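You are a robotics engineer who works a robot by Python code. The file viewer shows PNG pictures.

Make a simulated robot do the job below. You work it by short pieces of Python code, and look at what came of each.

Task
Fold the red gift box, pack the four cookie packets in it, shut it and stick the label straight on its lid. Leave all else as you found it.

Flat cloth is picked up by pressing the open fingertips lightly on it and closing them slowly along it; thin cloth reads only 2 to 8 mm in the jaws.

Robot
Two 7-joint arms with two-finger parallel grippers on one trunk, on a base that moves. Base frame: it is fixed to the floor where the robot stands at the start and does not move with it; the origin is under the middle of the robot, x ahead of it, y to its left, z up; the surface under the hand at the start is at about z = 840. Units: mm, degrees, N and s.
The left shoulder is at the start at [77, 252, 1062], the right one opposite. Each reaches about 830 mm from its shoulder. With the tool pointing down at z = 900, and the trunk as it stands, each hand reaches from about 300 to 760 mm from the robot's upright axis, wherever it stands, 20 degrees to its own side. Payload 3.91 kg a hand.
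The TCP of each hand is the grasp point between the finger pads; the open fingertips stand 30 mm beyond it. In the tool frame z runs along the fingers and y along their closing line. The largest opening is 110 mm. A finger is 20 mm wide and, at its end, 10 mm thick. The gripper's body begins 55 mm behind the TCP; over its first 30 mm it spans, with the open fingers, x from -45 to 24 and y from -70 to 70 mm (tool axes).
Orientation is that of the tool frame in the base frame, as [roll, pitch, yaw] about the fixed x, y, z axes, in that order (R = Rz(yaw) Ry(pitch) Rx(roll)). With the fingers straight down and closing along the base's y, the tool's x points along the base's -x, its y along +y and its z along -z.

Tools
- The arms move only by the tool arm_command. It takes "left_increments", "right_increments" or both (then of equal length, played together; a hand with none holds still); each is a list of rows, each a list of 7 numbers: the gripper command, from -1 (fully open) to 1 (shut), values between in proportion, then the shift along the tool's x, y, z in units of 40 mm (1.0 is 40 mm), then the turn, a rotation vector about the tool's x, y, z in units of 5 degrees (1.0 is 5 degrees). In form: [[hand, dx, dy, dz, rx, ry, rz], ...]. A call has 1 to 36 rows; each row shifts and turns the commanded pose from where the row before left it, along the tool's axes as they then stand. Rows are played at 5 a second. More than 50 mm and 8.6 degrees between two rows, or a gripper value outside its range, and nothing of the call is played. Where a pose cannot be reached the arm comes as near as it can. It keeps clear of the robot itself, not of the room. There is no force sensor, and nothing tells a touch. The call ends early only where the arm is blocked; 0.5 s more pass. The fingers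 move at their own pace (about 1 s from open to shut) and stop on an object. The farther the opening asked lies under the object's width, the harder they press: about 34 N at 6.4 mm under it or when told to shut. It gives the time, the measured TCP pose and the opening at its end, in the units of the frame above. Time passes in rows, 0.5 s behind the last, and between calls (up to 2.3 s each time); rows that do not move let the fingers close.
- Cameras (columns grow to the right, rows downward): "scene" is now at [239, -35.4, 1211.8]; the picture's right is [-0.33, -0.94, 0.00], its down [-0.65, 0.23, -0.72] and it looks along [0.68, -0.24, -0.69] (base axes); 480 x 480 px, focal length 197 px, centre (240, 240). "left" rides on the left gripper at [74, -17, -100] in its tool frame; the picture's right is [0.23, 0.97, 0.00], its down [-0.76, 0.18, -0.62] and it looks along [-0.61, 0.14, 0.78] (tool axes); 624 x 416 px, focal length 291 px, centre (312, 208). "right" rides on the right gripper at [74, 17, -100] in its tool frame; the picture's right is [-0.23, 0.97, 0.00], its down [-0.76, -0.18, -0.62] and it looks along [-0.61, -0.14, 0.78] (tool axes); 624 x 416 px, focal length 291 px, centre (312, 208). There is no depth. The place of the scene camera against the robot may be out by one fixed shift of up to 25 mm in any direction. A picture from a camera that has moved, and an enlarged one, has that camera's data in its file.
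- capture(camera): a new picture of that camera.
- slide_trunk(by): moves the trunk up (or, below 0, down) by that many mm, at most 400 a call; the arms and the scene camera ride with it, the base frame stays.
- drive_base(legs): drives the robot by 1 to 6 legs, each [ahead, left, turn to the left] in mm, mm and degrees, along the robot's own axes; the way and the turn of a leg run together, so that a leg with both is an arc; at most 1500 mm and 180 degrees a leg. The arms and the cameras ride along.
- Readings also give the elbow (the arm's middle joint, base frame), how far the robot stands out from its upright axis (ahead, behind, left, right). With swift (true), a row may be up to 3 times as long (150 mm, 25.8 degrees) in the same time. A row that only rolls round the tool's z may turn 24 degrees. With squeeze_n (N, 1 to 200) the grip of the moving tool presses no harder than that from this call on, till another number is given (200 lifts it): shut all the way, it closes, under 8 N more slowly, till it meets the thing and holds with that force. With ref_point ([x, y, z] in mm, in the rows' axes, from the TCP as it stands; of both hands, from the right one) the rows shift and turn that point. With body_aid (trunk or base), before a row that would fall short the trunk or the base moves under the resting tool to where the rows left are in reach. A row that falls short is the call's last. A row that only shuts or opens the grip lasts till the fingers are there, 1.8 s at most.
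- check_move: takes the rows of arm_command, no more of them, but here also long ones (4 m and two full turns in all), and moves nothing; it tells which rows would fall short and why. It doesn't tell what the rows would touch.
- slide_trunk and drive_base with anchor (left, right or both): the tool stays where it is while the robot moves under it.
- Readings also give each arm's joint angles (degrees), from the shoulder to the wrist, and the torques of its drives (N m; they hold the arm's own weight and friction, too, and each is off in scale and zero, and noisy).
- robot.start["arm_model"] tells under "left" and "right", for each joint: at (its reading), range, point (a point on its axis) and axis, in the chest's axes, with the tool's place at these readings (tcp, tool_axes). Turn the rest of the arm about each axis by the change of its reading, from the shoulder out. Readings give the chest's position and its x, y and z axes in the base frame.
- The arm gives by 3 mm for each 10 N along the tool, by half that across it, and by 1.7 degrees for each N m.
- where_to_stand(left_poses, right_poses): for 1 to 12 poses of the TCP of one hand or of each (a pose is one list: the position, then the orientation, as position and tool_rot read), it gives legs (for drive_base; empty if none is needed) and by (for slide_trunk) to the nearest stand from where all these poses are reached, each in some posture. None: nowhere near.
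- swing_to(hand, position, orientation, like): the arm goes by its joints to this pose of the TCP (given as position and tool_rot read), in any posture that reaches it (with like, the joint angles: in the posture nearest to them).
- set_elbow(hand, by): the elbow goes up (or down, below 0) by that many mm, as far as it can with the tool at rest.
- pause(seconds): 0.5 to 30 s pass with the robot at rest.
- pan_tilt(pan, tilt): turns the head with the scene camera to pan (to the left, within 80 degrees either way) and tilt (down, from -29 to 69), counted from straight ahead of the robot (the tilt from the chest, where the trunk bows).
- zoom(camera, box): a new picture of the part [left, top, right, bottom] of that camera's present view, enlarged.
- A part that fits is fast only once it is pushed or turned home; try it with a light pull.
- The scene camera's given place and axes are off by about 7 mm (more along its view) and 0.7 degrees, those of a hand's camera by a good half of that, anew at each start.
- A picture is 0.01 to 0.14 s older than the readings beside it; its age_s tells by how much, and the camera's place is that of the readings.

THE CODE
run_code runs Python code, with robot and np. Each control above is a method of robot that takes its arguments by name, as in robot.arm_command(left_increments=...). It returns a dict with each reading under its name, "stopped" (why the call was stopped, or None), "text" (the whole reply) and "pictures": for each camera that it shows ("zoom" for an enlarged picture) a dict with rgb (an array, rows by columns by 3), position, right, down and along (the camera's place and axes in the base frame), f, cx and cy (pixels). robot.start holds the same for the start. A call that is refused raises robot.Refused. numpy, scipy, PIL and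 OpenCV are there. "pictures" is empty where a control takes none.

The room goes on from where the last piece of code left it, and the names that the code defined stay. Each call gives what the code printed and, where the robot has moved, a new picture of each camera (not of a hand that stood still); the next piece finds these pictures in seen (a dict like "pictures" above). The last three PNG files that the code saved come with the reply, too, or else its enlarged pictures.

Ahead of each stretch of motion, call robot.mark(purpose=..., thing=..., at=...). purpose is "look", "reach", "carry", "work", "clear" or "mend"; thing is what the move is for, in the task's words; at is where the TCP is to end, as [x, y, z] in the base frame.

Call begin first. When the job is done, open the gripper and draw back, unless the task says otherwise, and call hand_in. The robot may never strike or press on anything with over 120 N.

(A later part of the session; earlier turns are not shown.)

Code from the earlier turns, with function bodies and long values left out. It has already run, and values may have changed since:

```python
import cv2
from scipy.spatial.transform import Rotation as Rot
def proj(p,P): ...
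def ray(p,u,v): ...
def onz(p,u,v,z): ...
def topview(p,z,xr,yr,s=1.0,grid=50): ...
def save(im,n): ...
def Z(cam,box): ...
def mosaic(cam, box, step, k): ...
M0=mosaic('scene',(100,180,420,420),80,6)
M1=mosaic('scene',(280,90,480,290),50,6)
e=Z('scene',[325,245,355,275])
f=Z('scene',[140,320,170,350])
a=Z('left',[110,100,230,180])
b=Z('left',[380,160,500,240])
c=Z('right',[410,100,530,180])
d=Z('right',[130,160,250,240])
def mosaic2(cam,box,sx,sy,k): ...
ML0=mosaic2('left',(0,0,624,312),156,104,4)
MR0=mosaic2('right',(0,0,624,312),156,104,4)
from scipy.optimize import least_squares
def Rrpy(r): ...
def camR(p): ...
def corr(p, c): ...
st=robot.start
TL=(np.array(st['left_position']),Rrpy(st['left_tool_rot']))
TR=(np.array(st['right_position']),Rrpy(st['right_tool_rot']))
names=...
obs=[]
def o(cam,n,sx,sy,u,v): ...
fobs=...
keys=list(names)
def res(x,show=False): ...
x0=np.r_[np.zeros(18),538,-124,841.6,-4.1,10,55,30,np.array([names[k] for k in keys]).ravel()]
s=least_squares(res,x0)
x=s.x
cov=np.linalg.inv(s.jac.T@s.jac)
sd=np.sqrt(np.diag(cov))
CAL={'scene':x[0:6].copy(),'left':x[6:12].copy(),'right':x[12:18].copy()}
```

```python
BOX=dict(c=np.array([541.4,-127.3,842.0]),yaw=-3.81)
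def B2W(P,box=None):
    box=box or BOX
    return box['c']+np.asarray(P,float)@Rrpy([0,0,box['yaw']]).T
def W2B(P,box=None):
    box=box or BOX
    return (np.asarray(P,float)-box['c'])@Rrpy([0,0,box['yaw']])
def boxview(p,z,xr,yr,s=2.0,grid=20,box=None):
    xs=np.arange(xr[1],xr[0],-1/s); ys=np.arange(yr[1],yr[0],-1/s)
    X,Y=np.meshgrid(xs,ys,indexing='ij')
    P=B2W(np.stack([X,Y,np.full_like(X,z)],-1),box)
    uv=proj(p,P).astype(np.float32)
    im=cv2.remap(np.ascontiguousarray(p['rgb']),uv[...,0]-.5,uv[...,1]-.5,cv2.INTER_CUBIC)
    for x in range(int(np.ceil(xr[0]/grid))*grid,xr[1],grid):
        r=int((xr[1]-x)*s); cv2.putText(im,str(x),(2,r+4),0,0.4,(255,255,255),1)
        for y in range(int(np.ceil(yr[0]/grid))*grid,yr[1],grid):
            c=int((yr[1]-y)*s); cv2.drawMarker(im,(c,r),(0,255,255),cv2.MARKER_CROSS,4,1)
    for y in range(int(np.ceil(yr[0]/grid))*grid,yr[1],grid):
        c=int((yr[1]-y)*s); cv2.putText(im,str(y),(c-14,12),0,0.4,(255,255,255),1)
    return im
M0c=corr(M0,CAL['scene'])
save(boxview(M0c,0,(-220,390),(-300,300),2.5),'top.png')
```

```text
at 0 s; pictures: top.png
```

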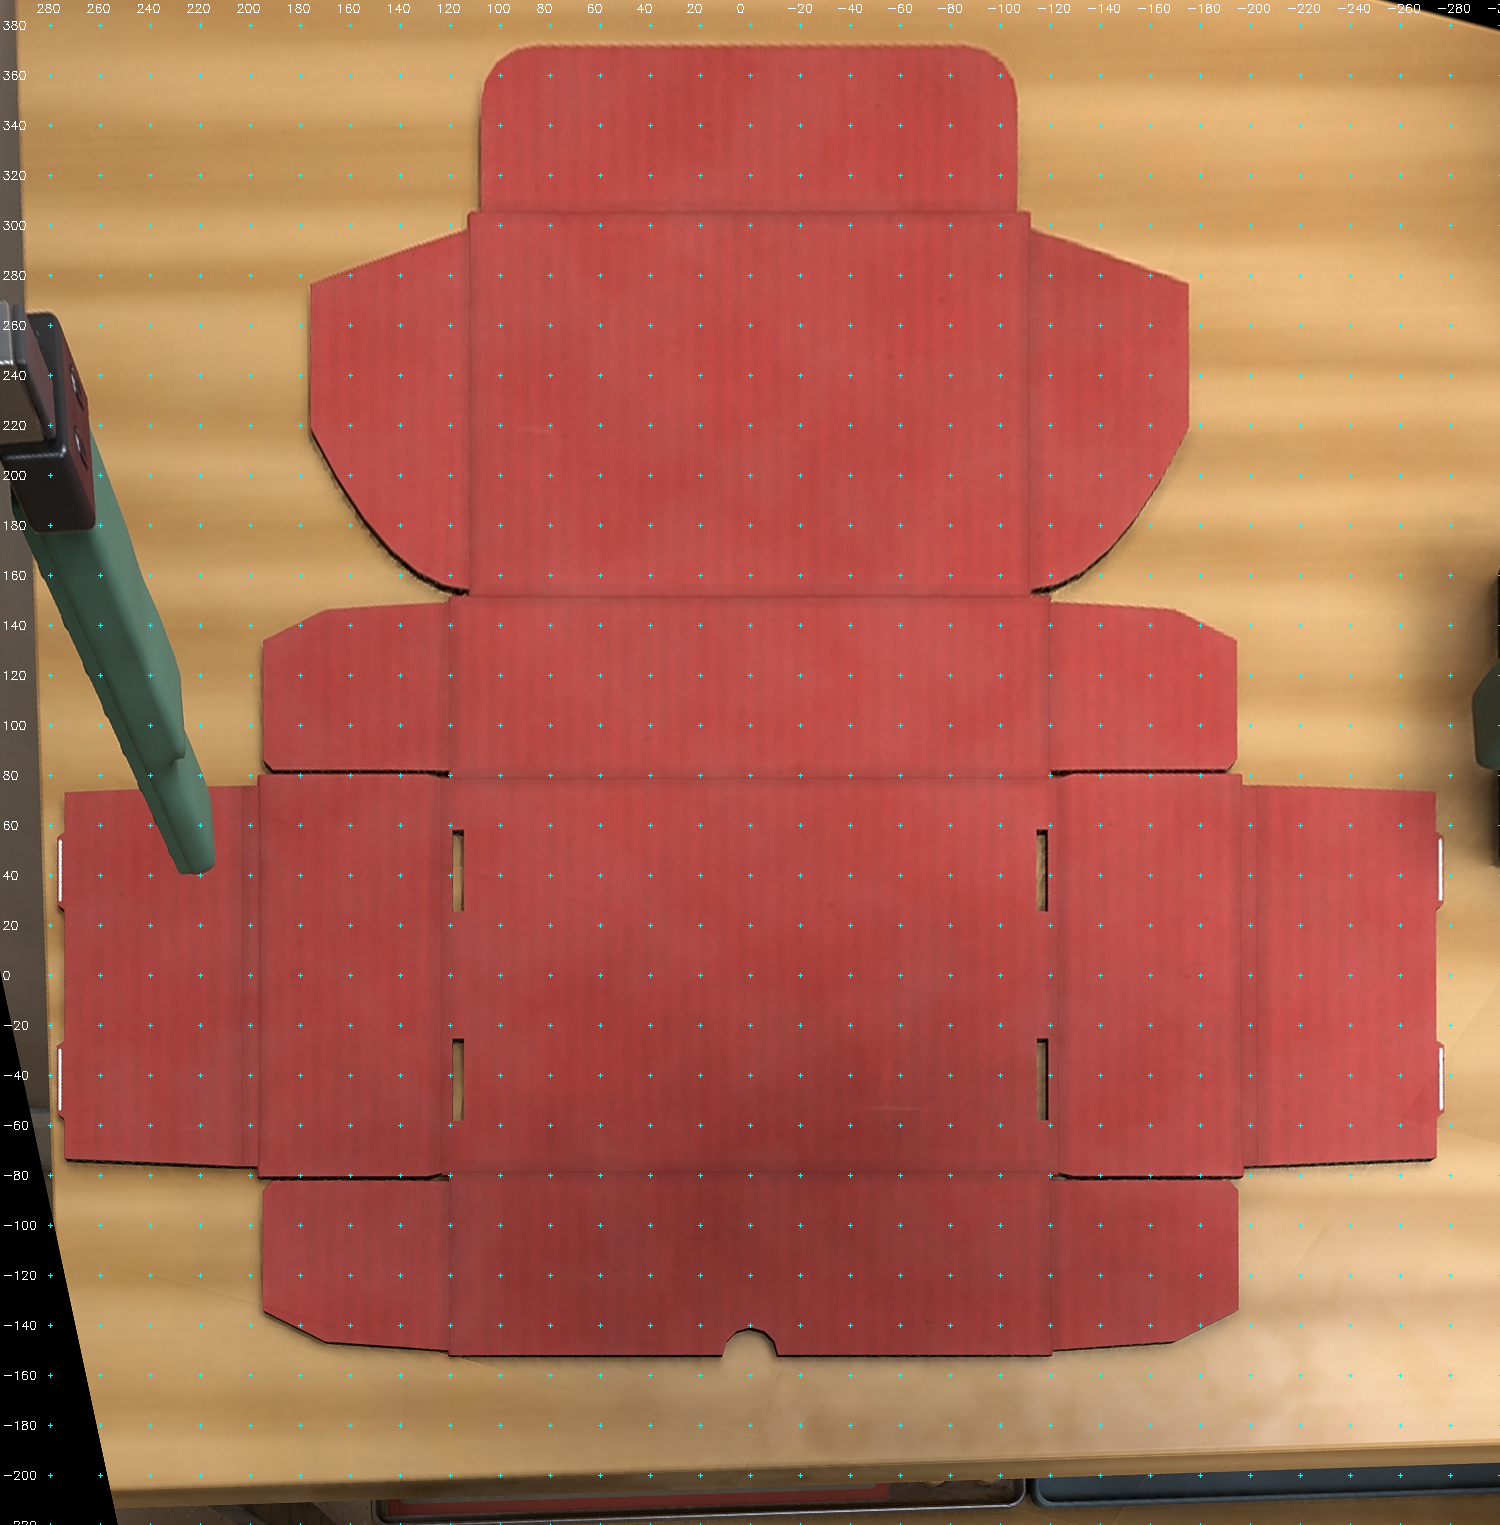

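```python
M1c=corr(M1,CAL['scene']); MR0c=corr(MR0,CAL['right']); ML0c=corr(ML0,CAL['left'])
def tri(obs):
    A=np.zeros((3,3)); b=np.zeros(3)
    for p,u,v in obs:
        d=ray(p,u,v); Pm=np.eye(3)-np.outer(d,d); A+=Pm; b+=Pm@p['position']
    X=np.linalg.solve(A,b)
    return X,[ (proj(p,X)-[u,v]).round(1) for p,u,v in obs]
print('label corner',tri([(M1c,377,689),(MR0c,894,985)]))
print('block top corner',tri([(M1c,350,722),(MR0c,975,905)]))
save(topview(M1c,860,(330,800),(-950,-400),2),'top.png')
save(topview(M1c,905,(450,750),(-650,-350),3),'top2.png')
```

```text
label corner (array([ 585.76, -457.77,  916.19]), [array([-0.1, -0.2]), array([-0.1, -0.4])])
block top corner (array([ 568.73, -430.49,  914.18]), [array([1.2, 1.7]), array([1.9, 3.6])])
at 0 s; pictures: top.png, top2.png
```

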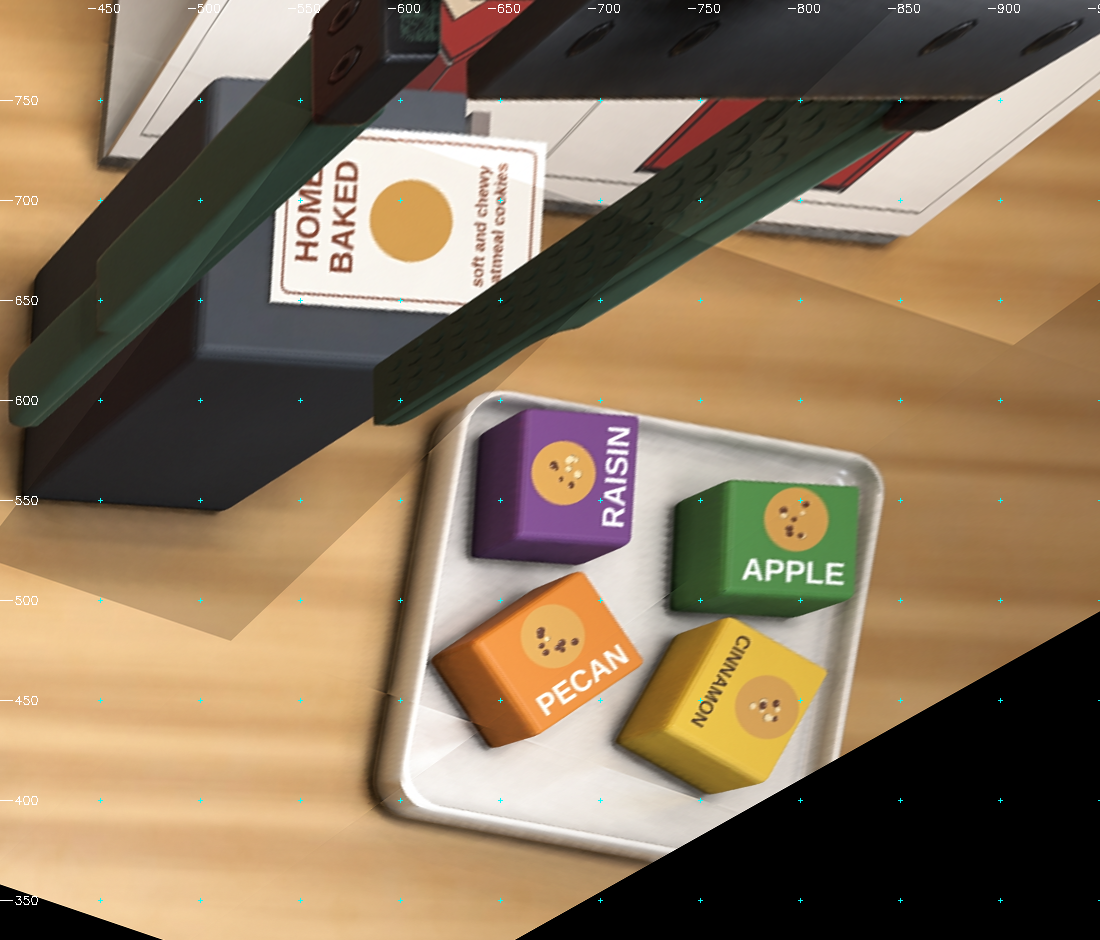

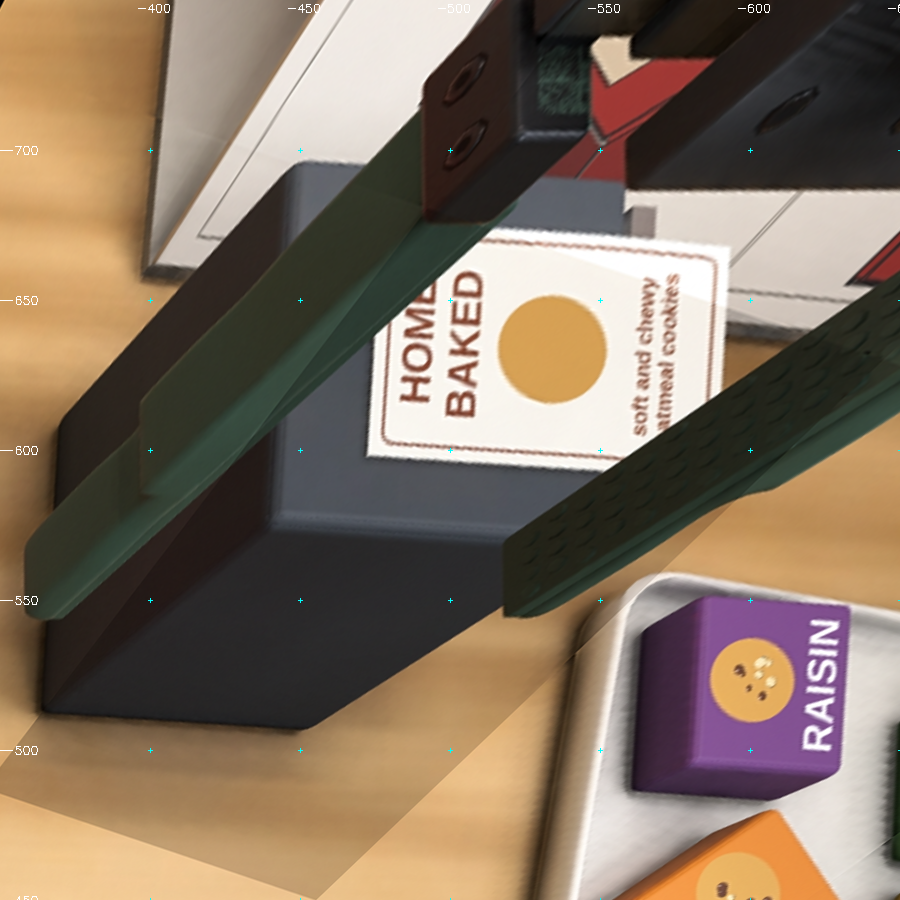

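```python
def Rx(a): return Rrpy([a,0,0])
def Ry(a): return Rrpy([0,a,0])
def Rz(a): return Rrpy([0,0,a])
DOWN=Rrpy([180,0,180])
def rpy(R): return Rot.from_matrix(R).as_euler('xyz',degrees=True)
def Rb(): return Rz(BOX['yaw'])
def P6(p,R): return [float(v) for v in np.r_[p,rpy(R)]]
LAST=dict(robot.start)
def meas(h,r=None):
    r=r or LAST
    return np.array(r[h+'_position'],float),Rrpy(r[h+'_tool_rot'])
CMD={h:meas(h) for h in('left','right')}
GR={'left':110.,'right':110.}
def g2c(o): return float(np.clip(1-2*o/110.,-1,1))
def ang(Ra,Rb_): return np.degrees(np.linalg.norm(Rot.from_matrix(Ra.T@Rb_).as_rotvec()))
def torows(start,poses):
    p,R=start; rows=[]
    for q,S,o in poses:
        d=R.T@(q-p)/40; w=np.degrees(Rot.from_matrix(R.T@S).as_rotvec())/5
        rows.append([g2c(o)]+[float(v) for v in d]+[float(v) for v in w]); p,R=q,S
    return rows
def seg(a,b,n=None,v=40,w=7.5,ease=False):
    (p,R,o),(q,S,o2)=a,b
    rv=Rot.from_matrix(R.T@S).as_rotvec()
    if n is None: n=max(1,int(np.ceil(max(np.linalg.norm(q-p)/v,np.degrees(np.linalg.norm(rv))/w))))
    out=[]
    for i in range(1,n+1):
        t=i/n
        if ease: t=1-(1-t)**1.6
        out.append((p+(q-p)*t,R@Rot.from_rotvec(rv*t).as_matrix(),o+(o2-o)*t))
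    return out
def cur(h): return (CMD[h][0].copy(),CMD[h][1].copy(),GR[h])
def chain(h,wps,start=None):
    a=start or cur(h); out=[]
    for wp in wps:
        kw=wp[3] if len(wp)>3 else {}
        b=(np.asarray(wp[0],float),wp[1],wp[2]); out+=seg(a,b,**kw); a=b
    return out
def pad(L,Rr):
    n=max(len(L),len(Rr))
    return L+[L[-1]]*(n-len(L)),Rr+[Rr[-1]]*(n-len(Rr))
def kwrows(left,right):
    if left and right: left,right=pad(left,right)
    kw={}
    if left: kw['left_increments']=torows(CMD['left'],left)
    if right: kw['right_increments']=torows(CMD['right'],right)
    return kw
def check(left=None,right=None):
    r=robot.check_move(**kwrows(left,right)); print(r['text']); return r
def report(r):
    for h in('left','right'):
        p,R=meas(h,r)
        print(h,'B',W2B(p).round(1),'meas-cmd',((p-CMD[h][0])@Rb()).round(1),'rot',np.degrees(Rot.from_matrix(R@CMD[h][1].T).as_rotvec()).round(1),'open',r[h+'_opening'],'q',r[h+'_joint angles'])
    print('t',r['clock'],'stopped',r['stopped'],'chest',r['chest position'])
def go(left=None,right=None,**opt):
    global LAST
    if left and right: left,right=pad(left,right)
    n=len(left or right)
    for i in range(0,n,36):
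        l=left[i:i+36] if left else None; rr=right[i:i+36] if right else None
        r=robot.arm_command(**kwrows(l,rr),**opt); LAST=r
        if l: CMD['left']=l[-1][:2]; GR['left']=l[-1][2]
        if rr: CMD['right']=rr[-1][:2]; GR['right']=rr[-1][2]
        if r['stopped']: print('STOPPED',r['text']); break
    report(r); return r
Lp=[P6(B2W([-97,65,28]),Rb()@Rz(-90)@DOWN),P6(B2W([218,121,25]),Rb()@Ry(-30)@DOWN),P6(B2W([0,220,28]),Rb()@DOWN)]
Rp=[P6(B2W([-5,-60,28]),Rb()@DOWN),P6([530,-780,880],DOWN),P6([560,-680,880],DOWN),P6(B2W([0,-220,28]),Rb()@DOWN)]
print(Ry(-30)@DOWN[:,2])
print(robot.where_to_stand(left_poses=Lp,right_poses=Rp)['text'])
print(robot.where_to_stand(left_poses=[P6(B2W([235,121,28]),Rb()@DOWN)])['text'])
print(robot.where_to_stand(left_poses=[P6(B2W([317,0,28]),Rb()@DOWN)])['text'])
print('card corner',onz(M1c,172,650,840),onz(M1c,752,578,840), onz(M1c,44,511,841))
```

```text
[ 0.5   0.   -0.87]
legs: [[75.0, -225.0, 0.0]]
by: -100.0
legs: [[75.0, -150.0, 0.0], [0.0, 0.0, -30.0]]
by: 0.0
legs: [[75.0, -150.0, 0.0], [0.0, 0.0, -60.0]]
by: 0.0
card corner [ 745.95 -475.08  840.  ] [ 701.03 -889.9   840.  ] [ 933.86 -492.06  841.  ]
at 0 s; pictures: scene
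```

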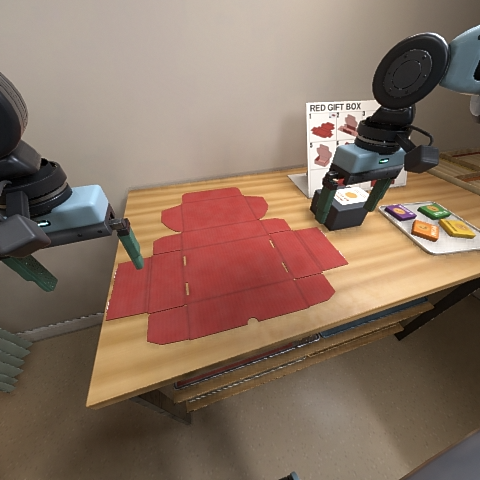

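```python
AM=robot.start['arm_model']
def fk(h,q,full=False):
    m=AM[h]; T=np.eye(4); pts=[];axs=[]
    for i in range(7):
        a=np.array(m['axis'][i]); a=a/np.linalg.norm(a); p=np.array(m['point'][i])
        pts.append(T[:3,:3]@p+T[:3,3]); axs.append(T[:3,:3]@a)
        R=Rot.from_rotvec(a*np.radians(q[i]-m['at'][i])).as_matrix()
        A=np.eye(4); A[:3,:3]=R; A[:3,3]=p-R@p; T=T@A
    p=T[:3,:3]@np.array(m['tcp'])+T[:3,3]; R=T[:3,:3]@np.array(m['tool_axes']).T
    return (p,R,np.array(pts),np.array(axs)) if full else (p,R)
def chest(r=None):
    r=r or LAST
    return np.array(r['chest position']),np.array(r['chest axes']).T
def ik(h,p,R,q0,ch=None,it=60,center=0.0):
    c,C=ch or chest(); pt=C.T@(p-c); Rt=C.T@R
    rg=np.array(AM[h]['range']); q=np.array(q0,float); mid=rg.mean(1); half=(rg[:,1]-rg[:,0])/2
    for k in range(it):
        P,S,pts,axs=fk(h,q,True)
        U,_,Vt=np.linalg.svd(Rt@S.T)
        e=np.r_[(pt-P)/200,Rot.from_matrix(U@Vt).as_rotvec()]
        J=np.vstack([np.cross(axs,P-pts).T/200,axs.T])
        Ji=J.T@np.linalg.inv(J@J.T+1e-3*np.eye(6))
        dq=np.degrees(Ji@e)
        if center and k<it-8:
            g=-((q-mid)/half)**7*center; dq+=(np.eye(7)-Ji@J)@g
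        dq*=min(1,15/(np.abs(dq).max()+1e-9))
        q=np.clip(q+dq,rg[:,0],rg[:,1])
        if not center and np.linalg.norm(e)<1e-3: break
    return q,np.linalg.norm(e)*200,np.minimum(q-rg[:,0],rg[:,1]-q).min()
def tip2tcp(P,R,off): return np.asarray(P,float)-R@np.asarray(off,float)
def BP(Pb,Rb_,off=(0,0,30)):
    R=Rb()@Rb_; return tip2tcp(B2W(Pb),R,off),R
YL=Rz(-90)@DOWN; YR=Rz(90)@DOWN
test={'left':[BP([-152,65,0],Ry(-2)@YL,(0,-55,30)),BP([-150,65,8],Ry(-40)@YL,(0,-55,30)),BP([-55,65,50],Ry(-40)@YL,(0,-55,30)),BP([235,176,0],DOWN,(0,55,30)),BP([235,176,0],Ry(-15)@DOWN,(0,55,30)),BP([235,176,0],Ry(-30)@DOWN,(0,55,30)),BP([0,275,0],DOWN,(0,55,30)),BP([0,60,0],DOWN)],
'right':[BP([-5,-60,0],DOWN),BP([-5,-60,0],Ry(-25)@DOWN),BP([0,-275,0],DOWN,(0,-55,30)),(np.array([530,-780,880.]),DOWN),(np.array([560,-680,880.]),DOWN)]}
for sh in [(0,-150),(50,-150),(75,-150),(75,-200),(50,-200)]:
    c,C=chest(); ch=(c+[sh[0],sh[1],0],C); print(sh)
    for h in test:
        print('  ',h,[ (lambda t:(int(t[1]),int(t[2])))(ik(h,p,R,AM[h]['at'],ch,center=20)) for p,R in test[h]])
```

```text
(0, -150)
   left [(0, 29), (0, 1), (0, 19), (70, 14), (19, 14), (0, 34), (0, 27), (0, 29)]
   right [(134, 0), (114, 0), (0, 5), (0, 29), (0, 25)]
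(50, -150)
   left [(0, 19), (41, 0), (0, 10), (24, 14), (0, 33), (0, 42), (0, 27), (0, 29)]
   right [(106, 0), (104, 0), (0, 9), (0, 37), (0, 32)]
(75, -150)
   left [(0, 14), (65, 0), (0, 6), (0, 8), (0, 34), (0, 41), (0, 27), (0, 29)]
   right [(96, 0), (103, 0), (0, 10), (0, 37), (0, 35)]
(75, -200)
   left [(0, 10), (113, 0), (0, 1), (0, 24), (0, 34), (0, 41), (0, 26), (0, 29)]
   right [(157, 0), (171, 0), (0, 3), (0, 38), (0, 33)]
(50, -200)
   left [(0, 15), (83, 0), (0, 5), (18, 14), (0, 35), (0, 43), (0, 26), (0, 29)]
   right [(167, 0), (172, 0), (0, 2), (0, 37), (0, 30)]
at 0 s; pictures: none, as the robot has not moved
```

```python
def best(h,p,R,ch=None,n=12,seed=0):
    rs=np.random.RandomState(seed); rg=np.array(AM[h]['range']); out=[]
    for i in range(n):
        q0=rg[:,0]+(rg[:,1]-rg[:,0])*(0.15+0.7*rs.rand(7))
        q,e,m=ik(h,p,R,q0,ch,it=70,center=20)
        if e<2: out.append((round(m),tuple(int(v) for v in q)))
    out.sort(reverse=True); res_=[]
    for m,q in out:
        if all(np.abs(np.array(q)-np.array(q2)).max()>40 for _,q2 in res_): res_.append((m,q))
    return res_[:3]
c,C=chest(); ch=(c+[30,-150,0],C)
for h in test:
    for p,R in test[h]: print(h,p.round(),best(h,p,R,ch))
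for sh in [np.array([0,-150,0.]),np.array([40,-150,0.])]:
    for h in test:
        wp=[(p-sh,R,110) for p,R in test[h][:3]]
        print(sh,h); check(**{h:chain(h,wp)[:36]})
```

```text
left [448. -56. 874.] [(23, (128, 31, -95, 120, 90, -84, -4))]
left [419. -54. 908.] []
left [514. -60. 950.] [(14, (132, 32, -93, 130, 58, -88, 4)), (3, (105, 28, -65, 130, -134, 109, 168))]
left [784. -22. 872.] []
left [776. -22. 871.] [(26, (114, 2, -62, 32, 56, -83, 21)), (17, (122, 4, -91, 32, -94, 75, -155)), (17, (106, -6, -17, 32, 13, -90, 11))]
left [769. -21. 868.] [(39, (123, 17, -97, 62, -106, 61, -133)), (35, (103, 13, -57, 62, 42, -79, 34))]
left [556.  92. 872.] [(28, (126, 47, -95, 102, -87, 87, -129)), (27, (125, 47, -94, 102, 91, -87, 50)), (11, (-36, 136, 61, 102, 102, -73, 49))]
left [545. -67. 872.] [(30, (127, 24, -97, 96, -85, 84, -112)), (29, (126, 24, -95, 96, 93, -85, 67))]
right [ 532. -187.  872.] [(31, (128, 17, -97, 94, -84, 84, -99)), (30, (126, 18, -95, 95, 94, -85, 80))]
right [ 520. -186.  869.] [(30, (130, 19, -101, 113, -111, 82, -78)), (29, (127, 19, -98, 113, 66, -85, 100))]
right [ 527. -347.  872.] [(29, (127, 43, -96, 108, -87, 86, -111)), (28, (126, 43, -94, 108, 92, -87, 68))]
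right [ 530. -780.  880.] [(34, (-20, 112, 34, 67, 110, -77, -9)), (29, (127, 9, 95, 67, 82, 86, 103)), (28, (126, 9, 94, 67, -95, -87, -76))]
right [ 560. -680.  880.] [(29, (-21, 117, 37, 79, 109, -74, 7)), (22, (119, 69, -84, 79, 88, -92, 9)), (17, (128, -6, 97, 79, 82, 84, 107))]
[   0. -150.    0.] left
every row is in reach
[   0. -150.    0.] right
right hand would fall short: row 7, 8, 9 (row 7: joint 2 at its end (1 is at the shoulder); short by 35.0 mm and 0.0 degrees; another posture of the arm reaches the last pose; with body_aid the robot looks for a place from which the rows are in reach)
[  40. -150.    0.] left
left hand would fall short: row 19 (row 19: joint 4 at its end (1 is at the shoulder); short by 8.0 mm and 6.0 degrees; another posture of the arm reaches the last pose; with body_aid the robot looks for a place from which the rows are in reach)
[  40. -150.    0.] right
right hand would fall short: row 7, 8, 9 (row 7: joint 2 at its end (1 is at the shoulder); short by 20.0 mm and 0.0 degrees; another posture of the arm reaches the last pose; with body_aid the robot looks for a place from which the rows are in reach)
at 0 s; pictures: scene
```

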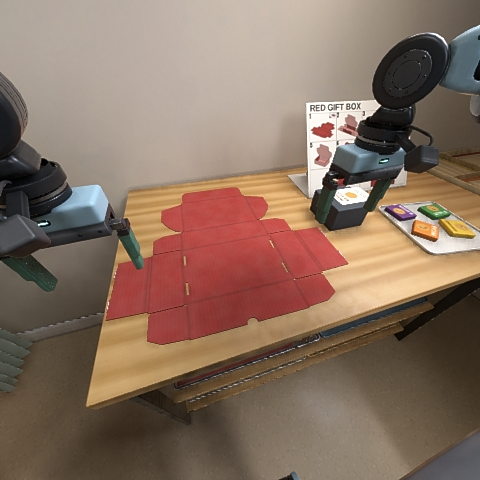

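```python
c,C=chest(); ch=(c+[20,-150,0],C)
p,R=BP([-5,-60,130],DOWN)
q1,e,m=ik('right',p,R,(126,18,-95,95,94,-85,80),ch,center=20); print(q1,e,m,p)
q0=np.array(LAST['right_joint angles'])
for t in np.linspace(0,1,11):
    P,S,pts,_=fk('right',q0+(q1-q0)*t,True)
    print(round(t,1),(ch[0]+C@P).round(),(C@S[:,2]).round(2),'elbow',(ch[0]+C@pts[3]).round())
```

```text
[140.53  16.43 -92.13  87.78 107.4  -93.73  75.4 ] 3.7082658274021317e-13 21.27029767067627 [ 532.42 -186.84 1002.  ]
0.0 [ 499. -495. 1011.] [-0. -0. -1.] elbow [ 234. -647. 1243.]
0.1 [ 480. -579. 1021.] [ 0.07  0.09 -0.99] elbow [ 172. -690. 1215.]
0.2 [ 460. -629. 1001.] [ 0.13  0.23 -0.97] elbow [ 132. -719. 1162.]
0.3 [ 455. -638.  964.] [ 0.16  0.38 -0.91] elbow [ 120. -734. 1098.]
0.4 [ 471. -609.  927.] [ 0.14  0.53 -0.84] elbow [ 140. -733. 1037.]
0.5 [ 500. -547.  906.] [ 0.07  0.64 -0.77] elbow [ 187. -717.  992.]
0.6 [ 529. -465.  907.] [-0.03  0.68 -0.74] elbow [ 250. -687.  973.]
0.7 [ 546. -376.  927.] [-0.14  0.63 -0.77] elbow [ 316. -644.  986.]
0.8 [ 548. -293.  953.] [-0.19  0.49 -0.85] elbow [ 371. -591. 1027.]
0.9 [ 540. -228.  979.] [-0.15  0.27 -0.95] elbow [ 404. -532. 1090.]
1.0 [ 532. -187. 1002.] [ 0.  0. -1.] elbow [ 409. -468. 1163.]
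at 0 s; pictures: none, as the robot has not moved
```

```python
ch=chest()
for z in (150,200):
    p,R=BP([-5,-60,z],DOWN)
    q1,e,m=ik('right',p,R,(126,18,-95,95,94,-85,80),ch,center=20); print(q1,e,m,p)
    for t in np.linspace(0,1,11):
        P,S,pts,_=fk('right',q0+(q1-q0)*t,True); P=ch[0]+C@P; S=C@S
        tips=np.array([P+S@[0,s*62,30] for s in(-1,1)])
        print(round(t,1),P.round(),S[:,2].round(2),'low tip',tips[tips[:,2].argmin()].round())
```

```text
[143.28  36.45 -93.86  93.1  107.39 -97.71  61.06] 2.1625985695630602e-13 17.288691115916848 [ 532.42 -186.84 1022.  ]
0.0 [ 479. -345. 1011.] [-0. -0. -1.] low tip [ 479. -283.  981.]
0.1 [ 459. -425. 1026.] [ 0.06  0.06 -1.  ] low tip [ 446. -483.  992.]
0.2 [ 436. -477. 1016.] [ 0.11  0.16 -0.98] low tip [ 413. -528.  975.]
0.3 [ 424. -497.  988.] [ 0.13  0.28 -0.95] low tip [ 396. -539.  940.]
0.4 [ 429. -485.  956.] [ 0.13  0.41 -0.9 ] low tip [ 400. -519.  903.]
0.5 [ 450. -447.  933.] [ 0.09  0.51 -0.86] low tip [ 421. -476.  878.]
0.6 [ 477. -391.  926.] [ 0.02  0.55 -0.83] low tip [ 450. -420.  870.]
0.7 [ 502. -327.  936.] [-0.05  0.53 -0.85] low tip [ 478. -361.  881.]
0.8 [ 518. -266.  958.] [-0.1   0.42 -0.9 ] low tip [ 501. -308.  907.]
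0.9 [ 527. -217.  987.] [-0.09  0.24 -0.97] low tip [ 517. -270.  944.]
1.0 [ 532. -187. 1022.] [ 0.  0. -1.] low tip [ 537. -125.  992.]
[ 148.33   34.43  -93.39   88.14  111.33 -101.93   59.12] 2.8891590169743096e-13 13.07302272191724 [ 532.42 -186.84 1072.  ]
0.0 [ 479. -345. 1011.] [-0. -0. -1.] low tip [ 479. -283.  981.]
0.1 [ 459. -427. 1030.] [ 0.07  0.06 -1.  ] low tip [ 446. -485.  995.]
0.2 [ 435. -480. 1023.] [ 0.12  0.17 -0.98] low tip [ 413. -529.  981.]
0.3 [ 424. -500.  998.] [ 0.15  0.31 -0.94] low tip [ 397. -540.  948.]
0.4 [ 432. -488.  968.] [ 0.14  0.44 -0.89] low tip [ 403. -520.  914.]
0.5 [ 455. -450.  949.] [ 0.1   0.54 -0.83] low tip [ 427. -477.  893.]
0.6 [ 484. -393.  948.] [ 0.02  0.59 -0.81] low tip [ 458. -420.  891.]
0.7 [ 509. -329.  965.] [-0.06  0.56 -0.83] low tip [ 487. -361.  908.]
0.8 [ 525. -267.  993.] [-0.11  0.44 -0.89] low tip [ 508. -309.  941.]
0.9 [ 531. -218. 1030.] [-0.09  0.25 -0.96] low tip [ 522. -271.  986.]
1.0 [ 532. -187. 1072.] [ 0.  0. -1.] low tip [ 537. -125. 1042.]
at 0 s; pictures: none, as the robot has not moved
```

```python
p,R=BP([-5,-60,165],DOWN)
q1,e,m=ik('right',p,R,(126,18,-95,95,94,-85,80),chest(),center=20)
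robot.mark(purpose='reach',thing='red gift box',at=[float(v) for v in p])
r=robot.swing_to(hand='right',position=[float(v) for v in p],orientation=[float(v) for v in rpy(R)],like=[float(v) for v in q1]); LAST=r
CMD['right']=(p,R); print(r['text']); report(r)
r=robot.drive_base(legs=[[0,-150,0]],anchor='both'); LAST=r; print(r['text']); report(r)
```

```text
clock: 5.8
left_position: [486.8, 108.1, 999.2]
left_tool_rot: [180.0, 0.0, -179.9]
left_opening: 109.9
left_joint angles: [121.4, 26.3, -67.0, 101.3, 93.9, -112.3, 75.7]
left_joint torques: [26.64, 0.22, 6.15, -0.09, 0.08, -0.18, 0.01]
left_elbow: [388.5, 373.4, 1072.1]
right_position: [532.6, -187.2, 1036.5]
right_tool_rot: [179.9, -0.2, 176.3]
right_opening: 110.2
right_joint angles: [141.0, 36.2, -88.6, 91.8, 106.0, -101.7, 61.3]
right_joint torques: [17.32, -1.01, 7.47, -2.43, 0.03, -0.18, 0.0]
right_elbow: [348.4, -427.3, 1156.2]
trunk travel left (down, up): [-325.0, 189.0]
robot x, y, heading: [0.4, -0.8, -0.0]
stands out: [584.0, 311.0, 447.0, 492.0]
chest position: [59.9, -1.0, 1073.7]
chest axes: [[0.8461, 0.0, -0.533], [0.0, 1.0, 0.0], [0.533, 0.0, 0.8461]]
head pan, tilt: [-19.4, 43.7]
left B [-70.1 231.3 157.2] meas-cmd [ 0.1  0.  -0.2] rot [0. 0. 0.] open 109.9 q [121.4, 26.3, -67.0, 101.3, 93.9, -112.3, 75.7]
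right B [ -4.8 -60.4 194.5] meas-cmd [ 0.2 -0.4 -0.5] rot [0.1 0.2 0.1] open 110.2 q [141.0, 36.2, -88.6, 91.8, 106.0, -101.7, 61.3]
t 5.8 stopped None chest [59.9, -1.0, 1073.7]
clock: 9.4
left_position: [487.8, 105.3, 999.6]
left_tool_rot: [180.0, 0.0, -179.9]
left_opening: 109.9
left_joint angles: [118.3, 48.2, -62.4, 107.0, 95.0, -114.4, 59.4]
left_joint torques: [23.71, 0.71, 5.43, -0.21, -0.01, -0.16, 0.05]
left_elbow: [319.3, 329.1, 1061.2]
right_position: [532.7, -187.4, 1036.7]
right_tool_rot: [179.8, -0.2, 176.4]
right_opening: 110.2
right_joint angles: [141.2, 14.1, -88.9, 79.6, 107.5, -98.7, 70.7]
right_joint torques: [18.05, 1.89, 7.99, -2.49, -0.09, -0.09, 0.09]
right_elbow: [390.5, -455.4, 1169.1]
trunk travel left (down, up): [-326.0, 189.0]
robot x, y, heading: [2.3, -150.8, -0.1]
stands out: [582.0, 311.0, 559.0, 369.0]
chest position: [59.3, -152.1, 1073.9]
chest axes: [[0.8461, 0.0002, -0.533], [0.0, 1.0, 0.0004], [0.533, -0.0003, 0.8461]]
head pan, tilt: [-19.5, 43.7]
left B [-68.9 228.5 157.6] meas-cmd [ 1.3 -2.7  0.2] rot [0. 0. 0.] open 109.9 q [118.3, 48.2, -62.4, 107.0, 95.0, -114.4, 59.4]
right B [ -4.7 -60.5 194.7] meas-cmd [ 0.3 -0.5 -0.3] rot [0.2 0.2 0.2] open 110.2 q [141.2, 14.1, -88.9, 79.6, 107.5, -98.7, 70.7]
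t 9.4 stopped None chest [59.3, -152.1, 1073.9]
at 9 s; pictures: scene, right
```

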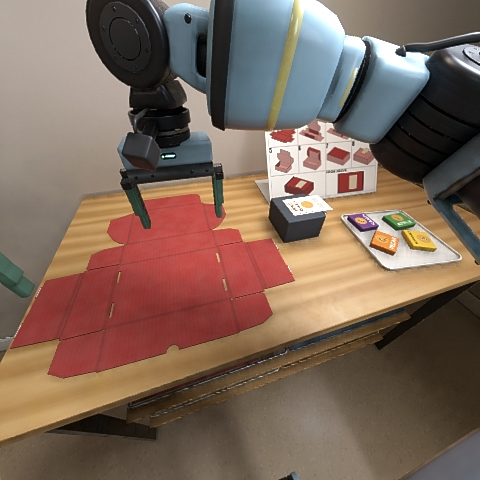

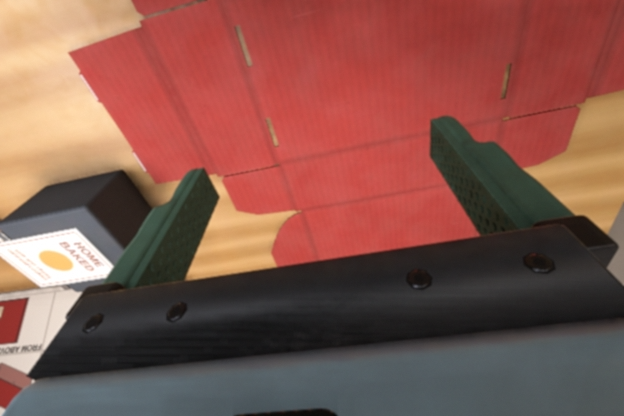

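```python
def pic(cam,box=None):
    if box is None: p=robot.capture(camera=cam)['pictures'][cam]
    else: p=Z(cam,box)
    return corr(p,CAL[cam])
M2=corr(mosaic('scene',(260,115,380,205),30,12),CAL['scene'])
save(M2['rgb'],'card.png')
M3=corr(mosaic('scene',(0,180,320,420),80,6),CAL['scene'])
save(boxview(M3,0,(-220,390),(-300,300),2),'top.png')
M4=corr(mosaic('scene',(260,170,470,310),70,6),CAL['scene'])
save(M4['rgb'],'tray.png')
```

```text
at 9 s; pictures: card.png, top.png, tray.png
```

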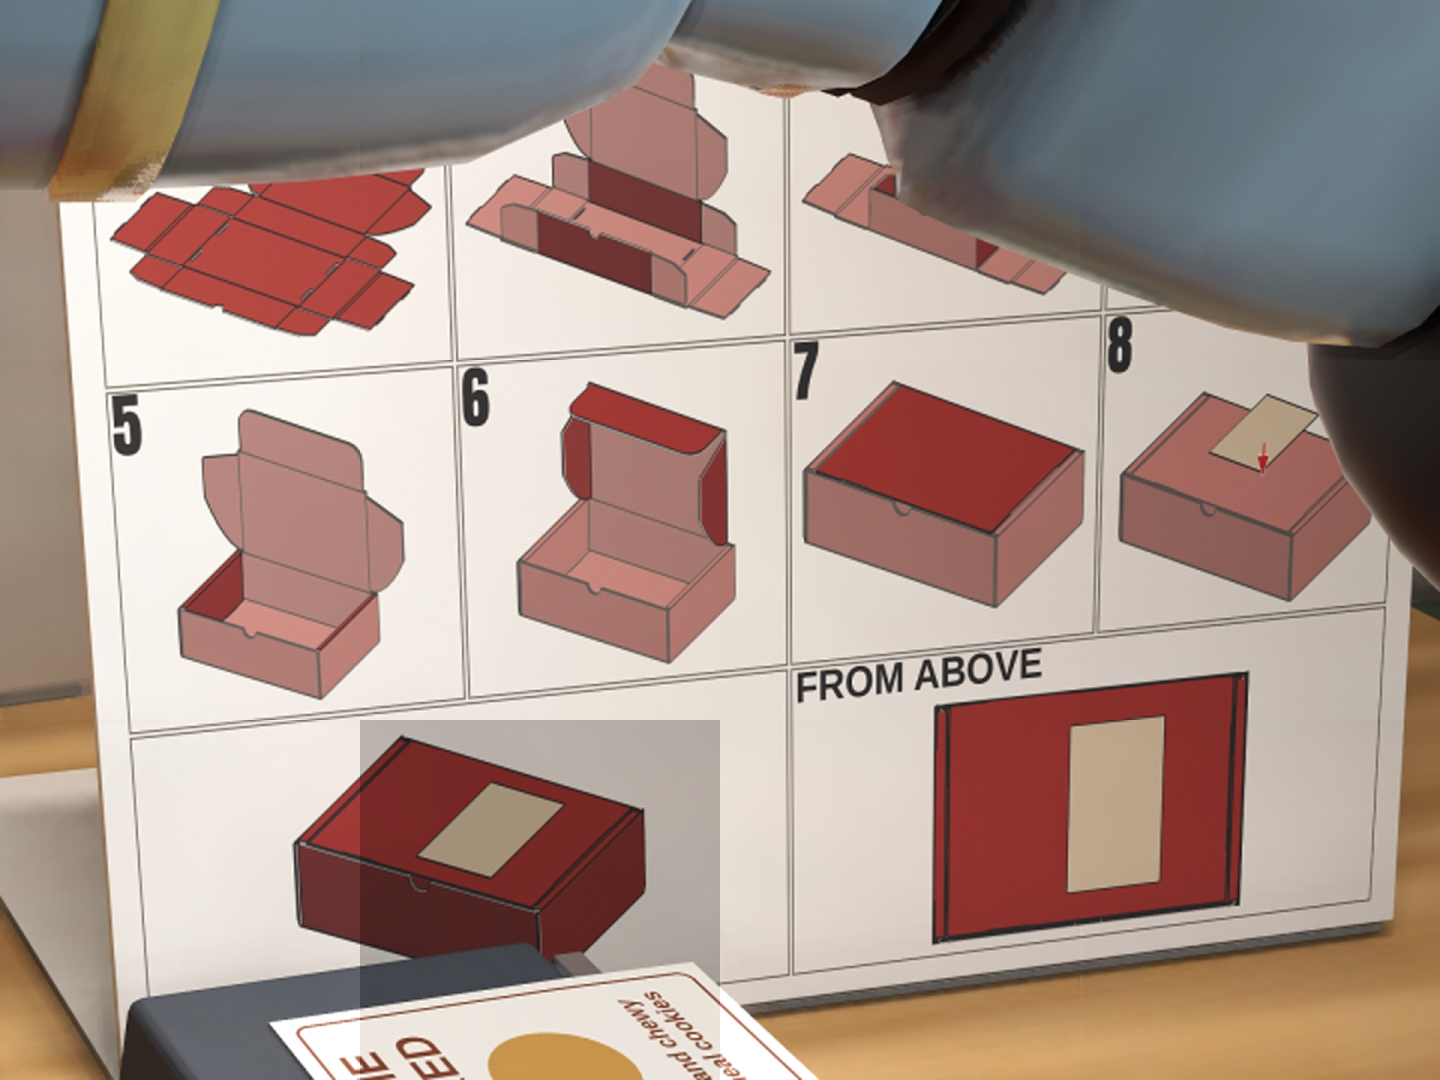

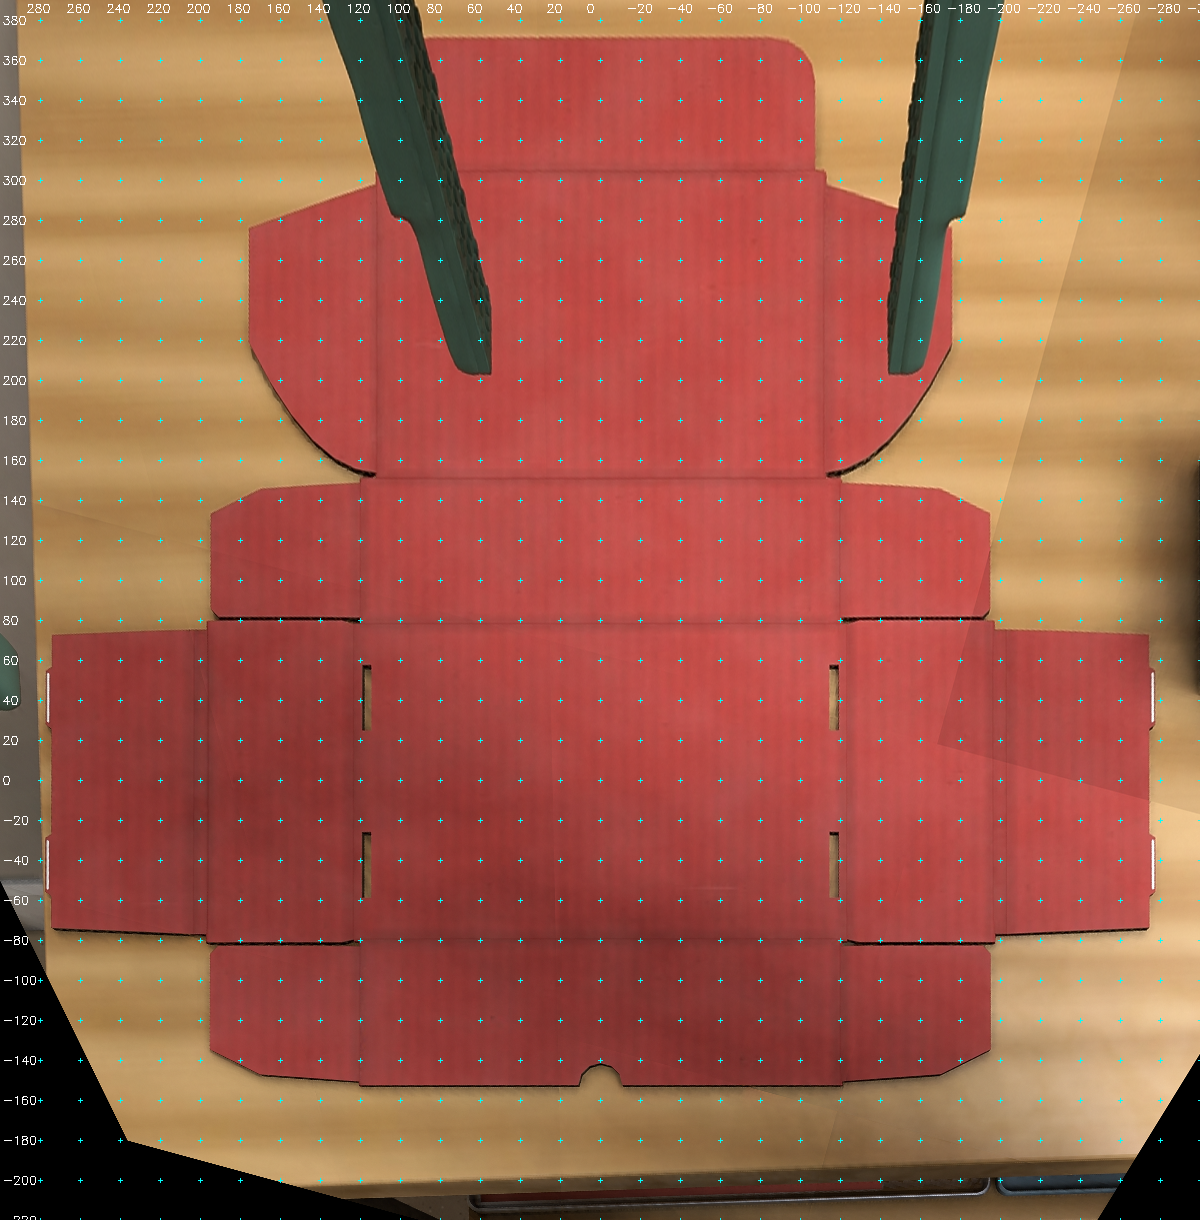

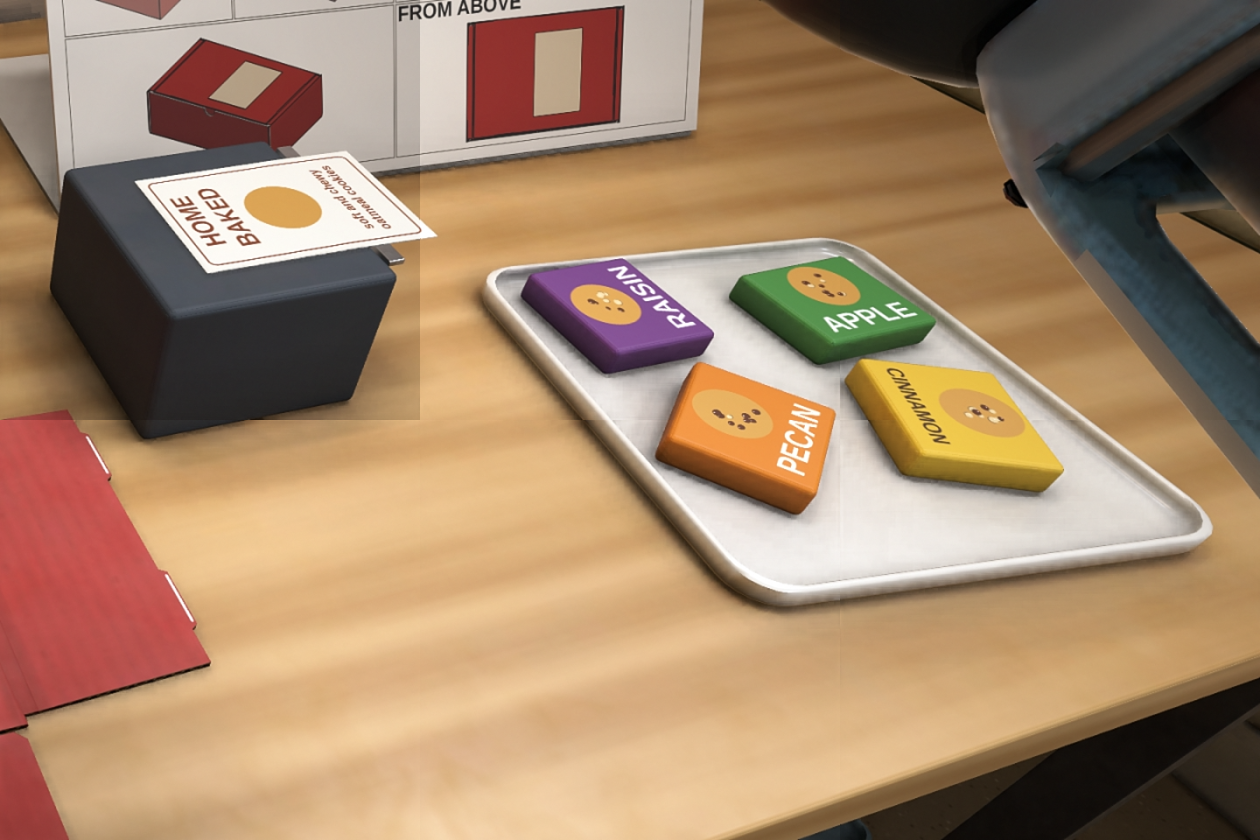

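```python
CMD['left']=meas('left')
def W(Pb,R_,o,off=(0,0,30),**kw):
    p,R=BP(Pb,R_,off); return (p,R,o,kw)
NEAR=(0,-55,30)
Rr=chain('right',[W([-5,-70,12],DOWN,60,n=8,ease=True),W([-5,-70,-7],DOWN,60,n=4)])
L=chain('left',[W([-160,75,25],Ry(-1.6)@YL,110,NEAR,n=13),W([-157,75,3],Ry(-1.6)@YL,110,NEAR,n=3,ease=True)])
check(L,Rr)
robot.mark(purpose='reach',thing='front wall of the red gift box',at=[float(v) for v in L[-1][0]])
r=go(L,Rr)
print(r['right_joint torques'])
```

```text
every row is in reach
left B [-104.    76.4   35.2] meas-cmd [-1.1  1.4  0.7] rot [-0.1  0.2 -0.1] open 109.9 q [117.7, 33.0, -84.5, 116.2, 86.6, -93.9, -11.0]
right B [ -5.7 -70.9  31.6] meas-cmd [-0.7 -0.9  8.6] rot [ 0.1 -0.   0. ] open 59.9 q [126.9, 17.6, -96.6, 88.5, 94.7, -85.0, 74.1]
t 12.8 stopped None chest [58.4, -151.5, 1074.4]
[11.9, -0.47, 3.58, -0.57, 0.0, 0.47, 0.09]
at 13 s; pictures: scene, right, left
```

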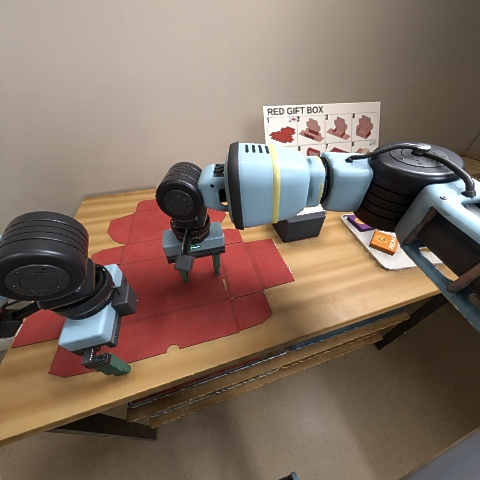

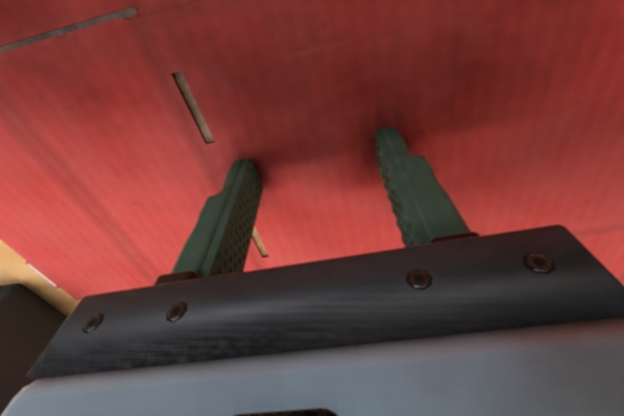

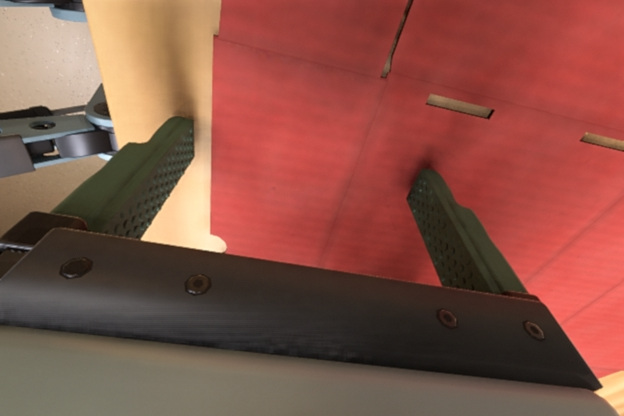

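```python
a=pic('scene',[320,100,380,160]); b=pic('left',[120,20,330,160]); c=pic('scene',[100,345,145,390])
save(np.hstack([a['rgb'],c['rgb']]),'a.png'); save(b['rgb'],'b.png')
pl=pic('left',[120,0,570,300])
for z in (1.5,): save(boxview(pl,z,(-190,20),(0,170),5,10),'top.png')
```

```text
at 13 s; pictures: a.png, b.png, top.png
```

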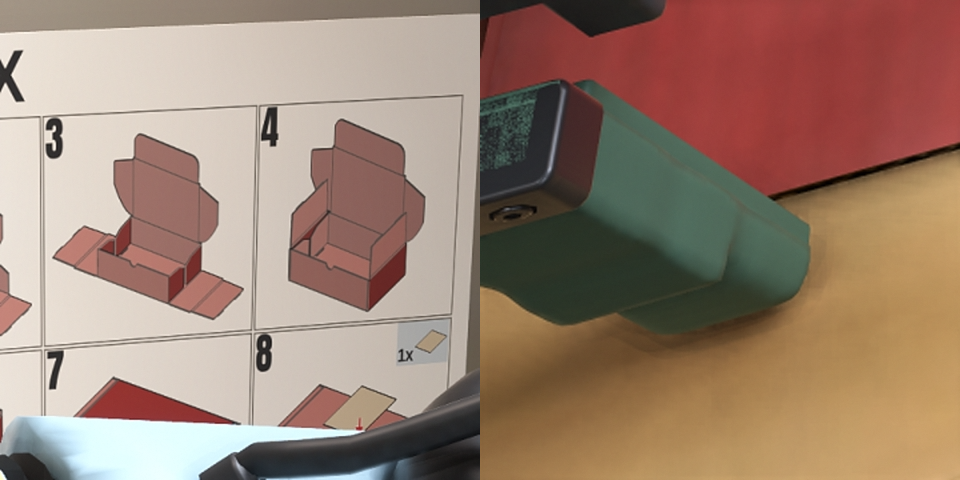

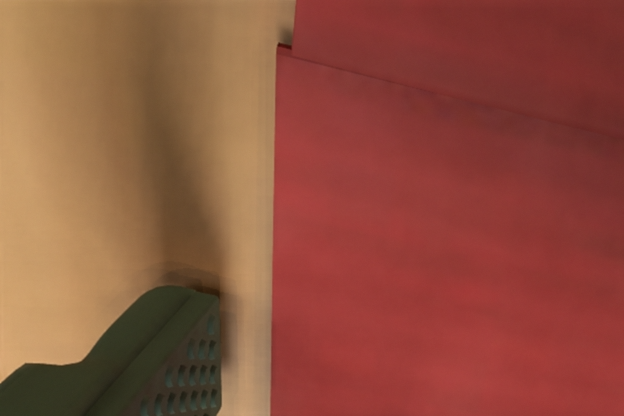

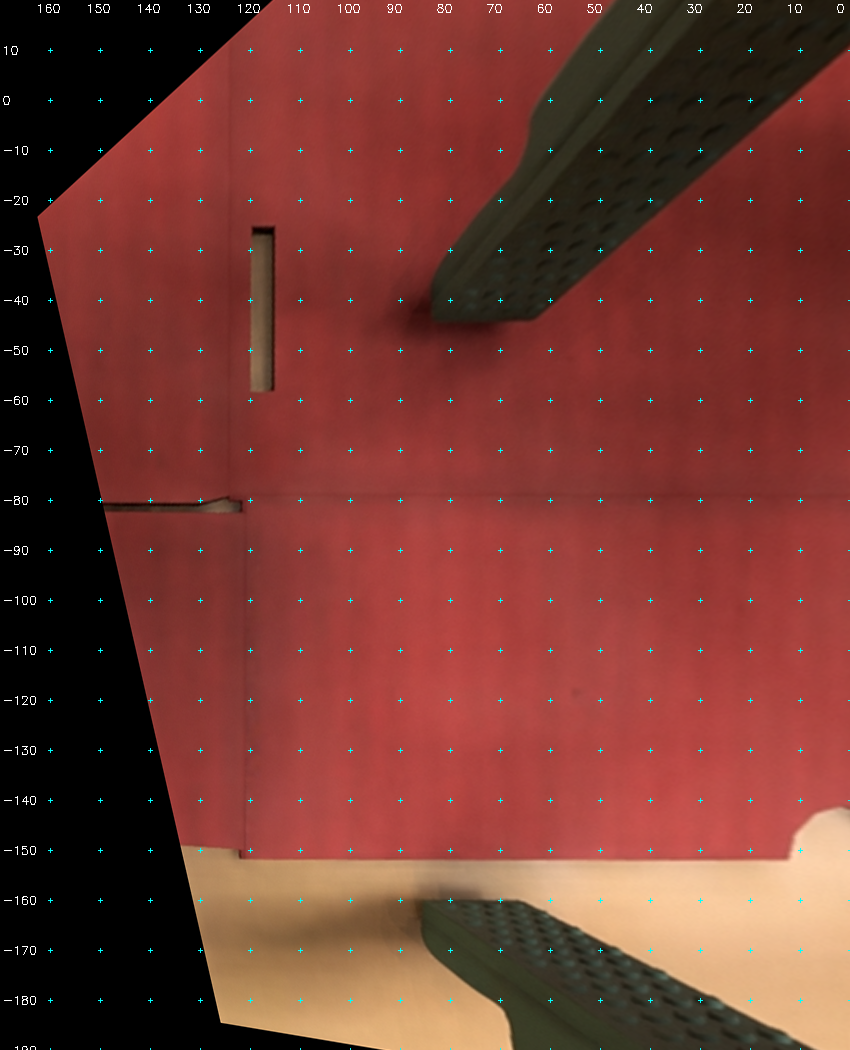

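```python
CMD['left']=meas('left')
RF=Ry(-1.8)@YL
L=chain('left',[W([-156,76,-1.2],RF,110,NEAR,n=2),W([-149.5,76,-1.2],RF,110,NEAR,n=3)])
robot.mark(purpose='work',thing='front wall of the red gift box',at=[float(v) for v in L[-1][0]])
r=go(L)
def tipB(h,off=(0,0,30)):
    p,R=meas(h); return W2B(p+R@np.array(off,float)).round(1)
print(tipB('left',NEAR), r['left_joint torques'])
b=pic('left',[150,80,270,160]); c=pic('scene',[105,345,145,385])
save(np.hstack([b['rgb'],c['rgb'][:416]]),'b.png')
```

```text
left B [-97.2  76.2  29.7] meas-cmd [-1.7  0.2 -0.8] rot [ 0.2  0.1 -0.1] open 109.9 q [117.4, 32.4, -84.9, 114.7, 85.8, -93.8, -12.0]
right B [ -5.7 -70.9  31.6] meas-cmd [-0.7 -0.9  8.6] rot [ 0.1 -0.   0. ] open 59.9 q [126.9, 17.6, -96.6, 88.5, 94.7, -84.9, 74.1]
t 14.0 stopped None chest [58.2, -151.5, 1074.4]
[-151.3   76.4   -1.9] [26.15, 0.92, 7.16, -0.98, -1.0, 0.14, 0.08]
at 14 s; pictures: scene, left, b.png
```

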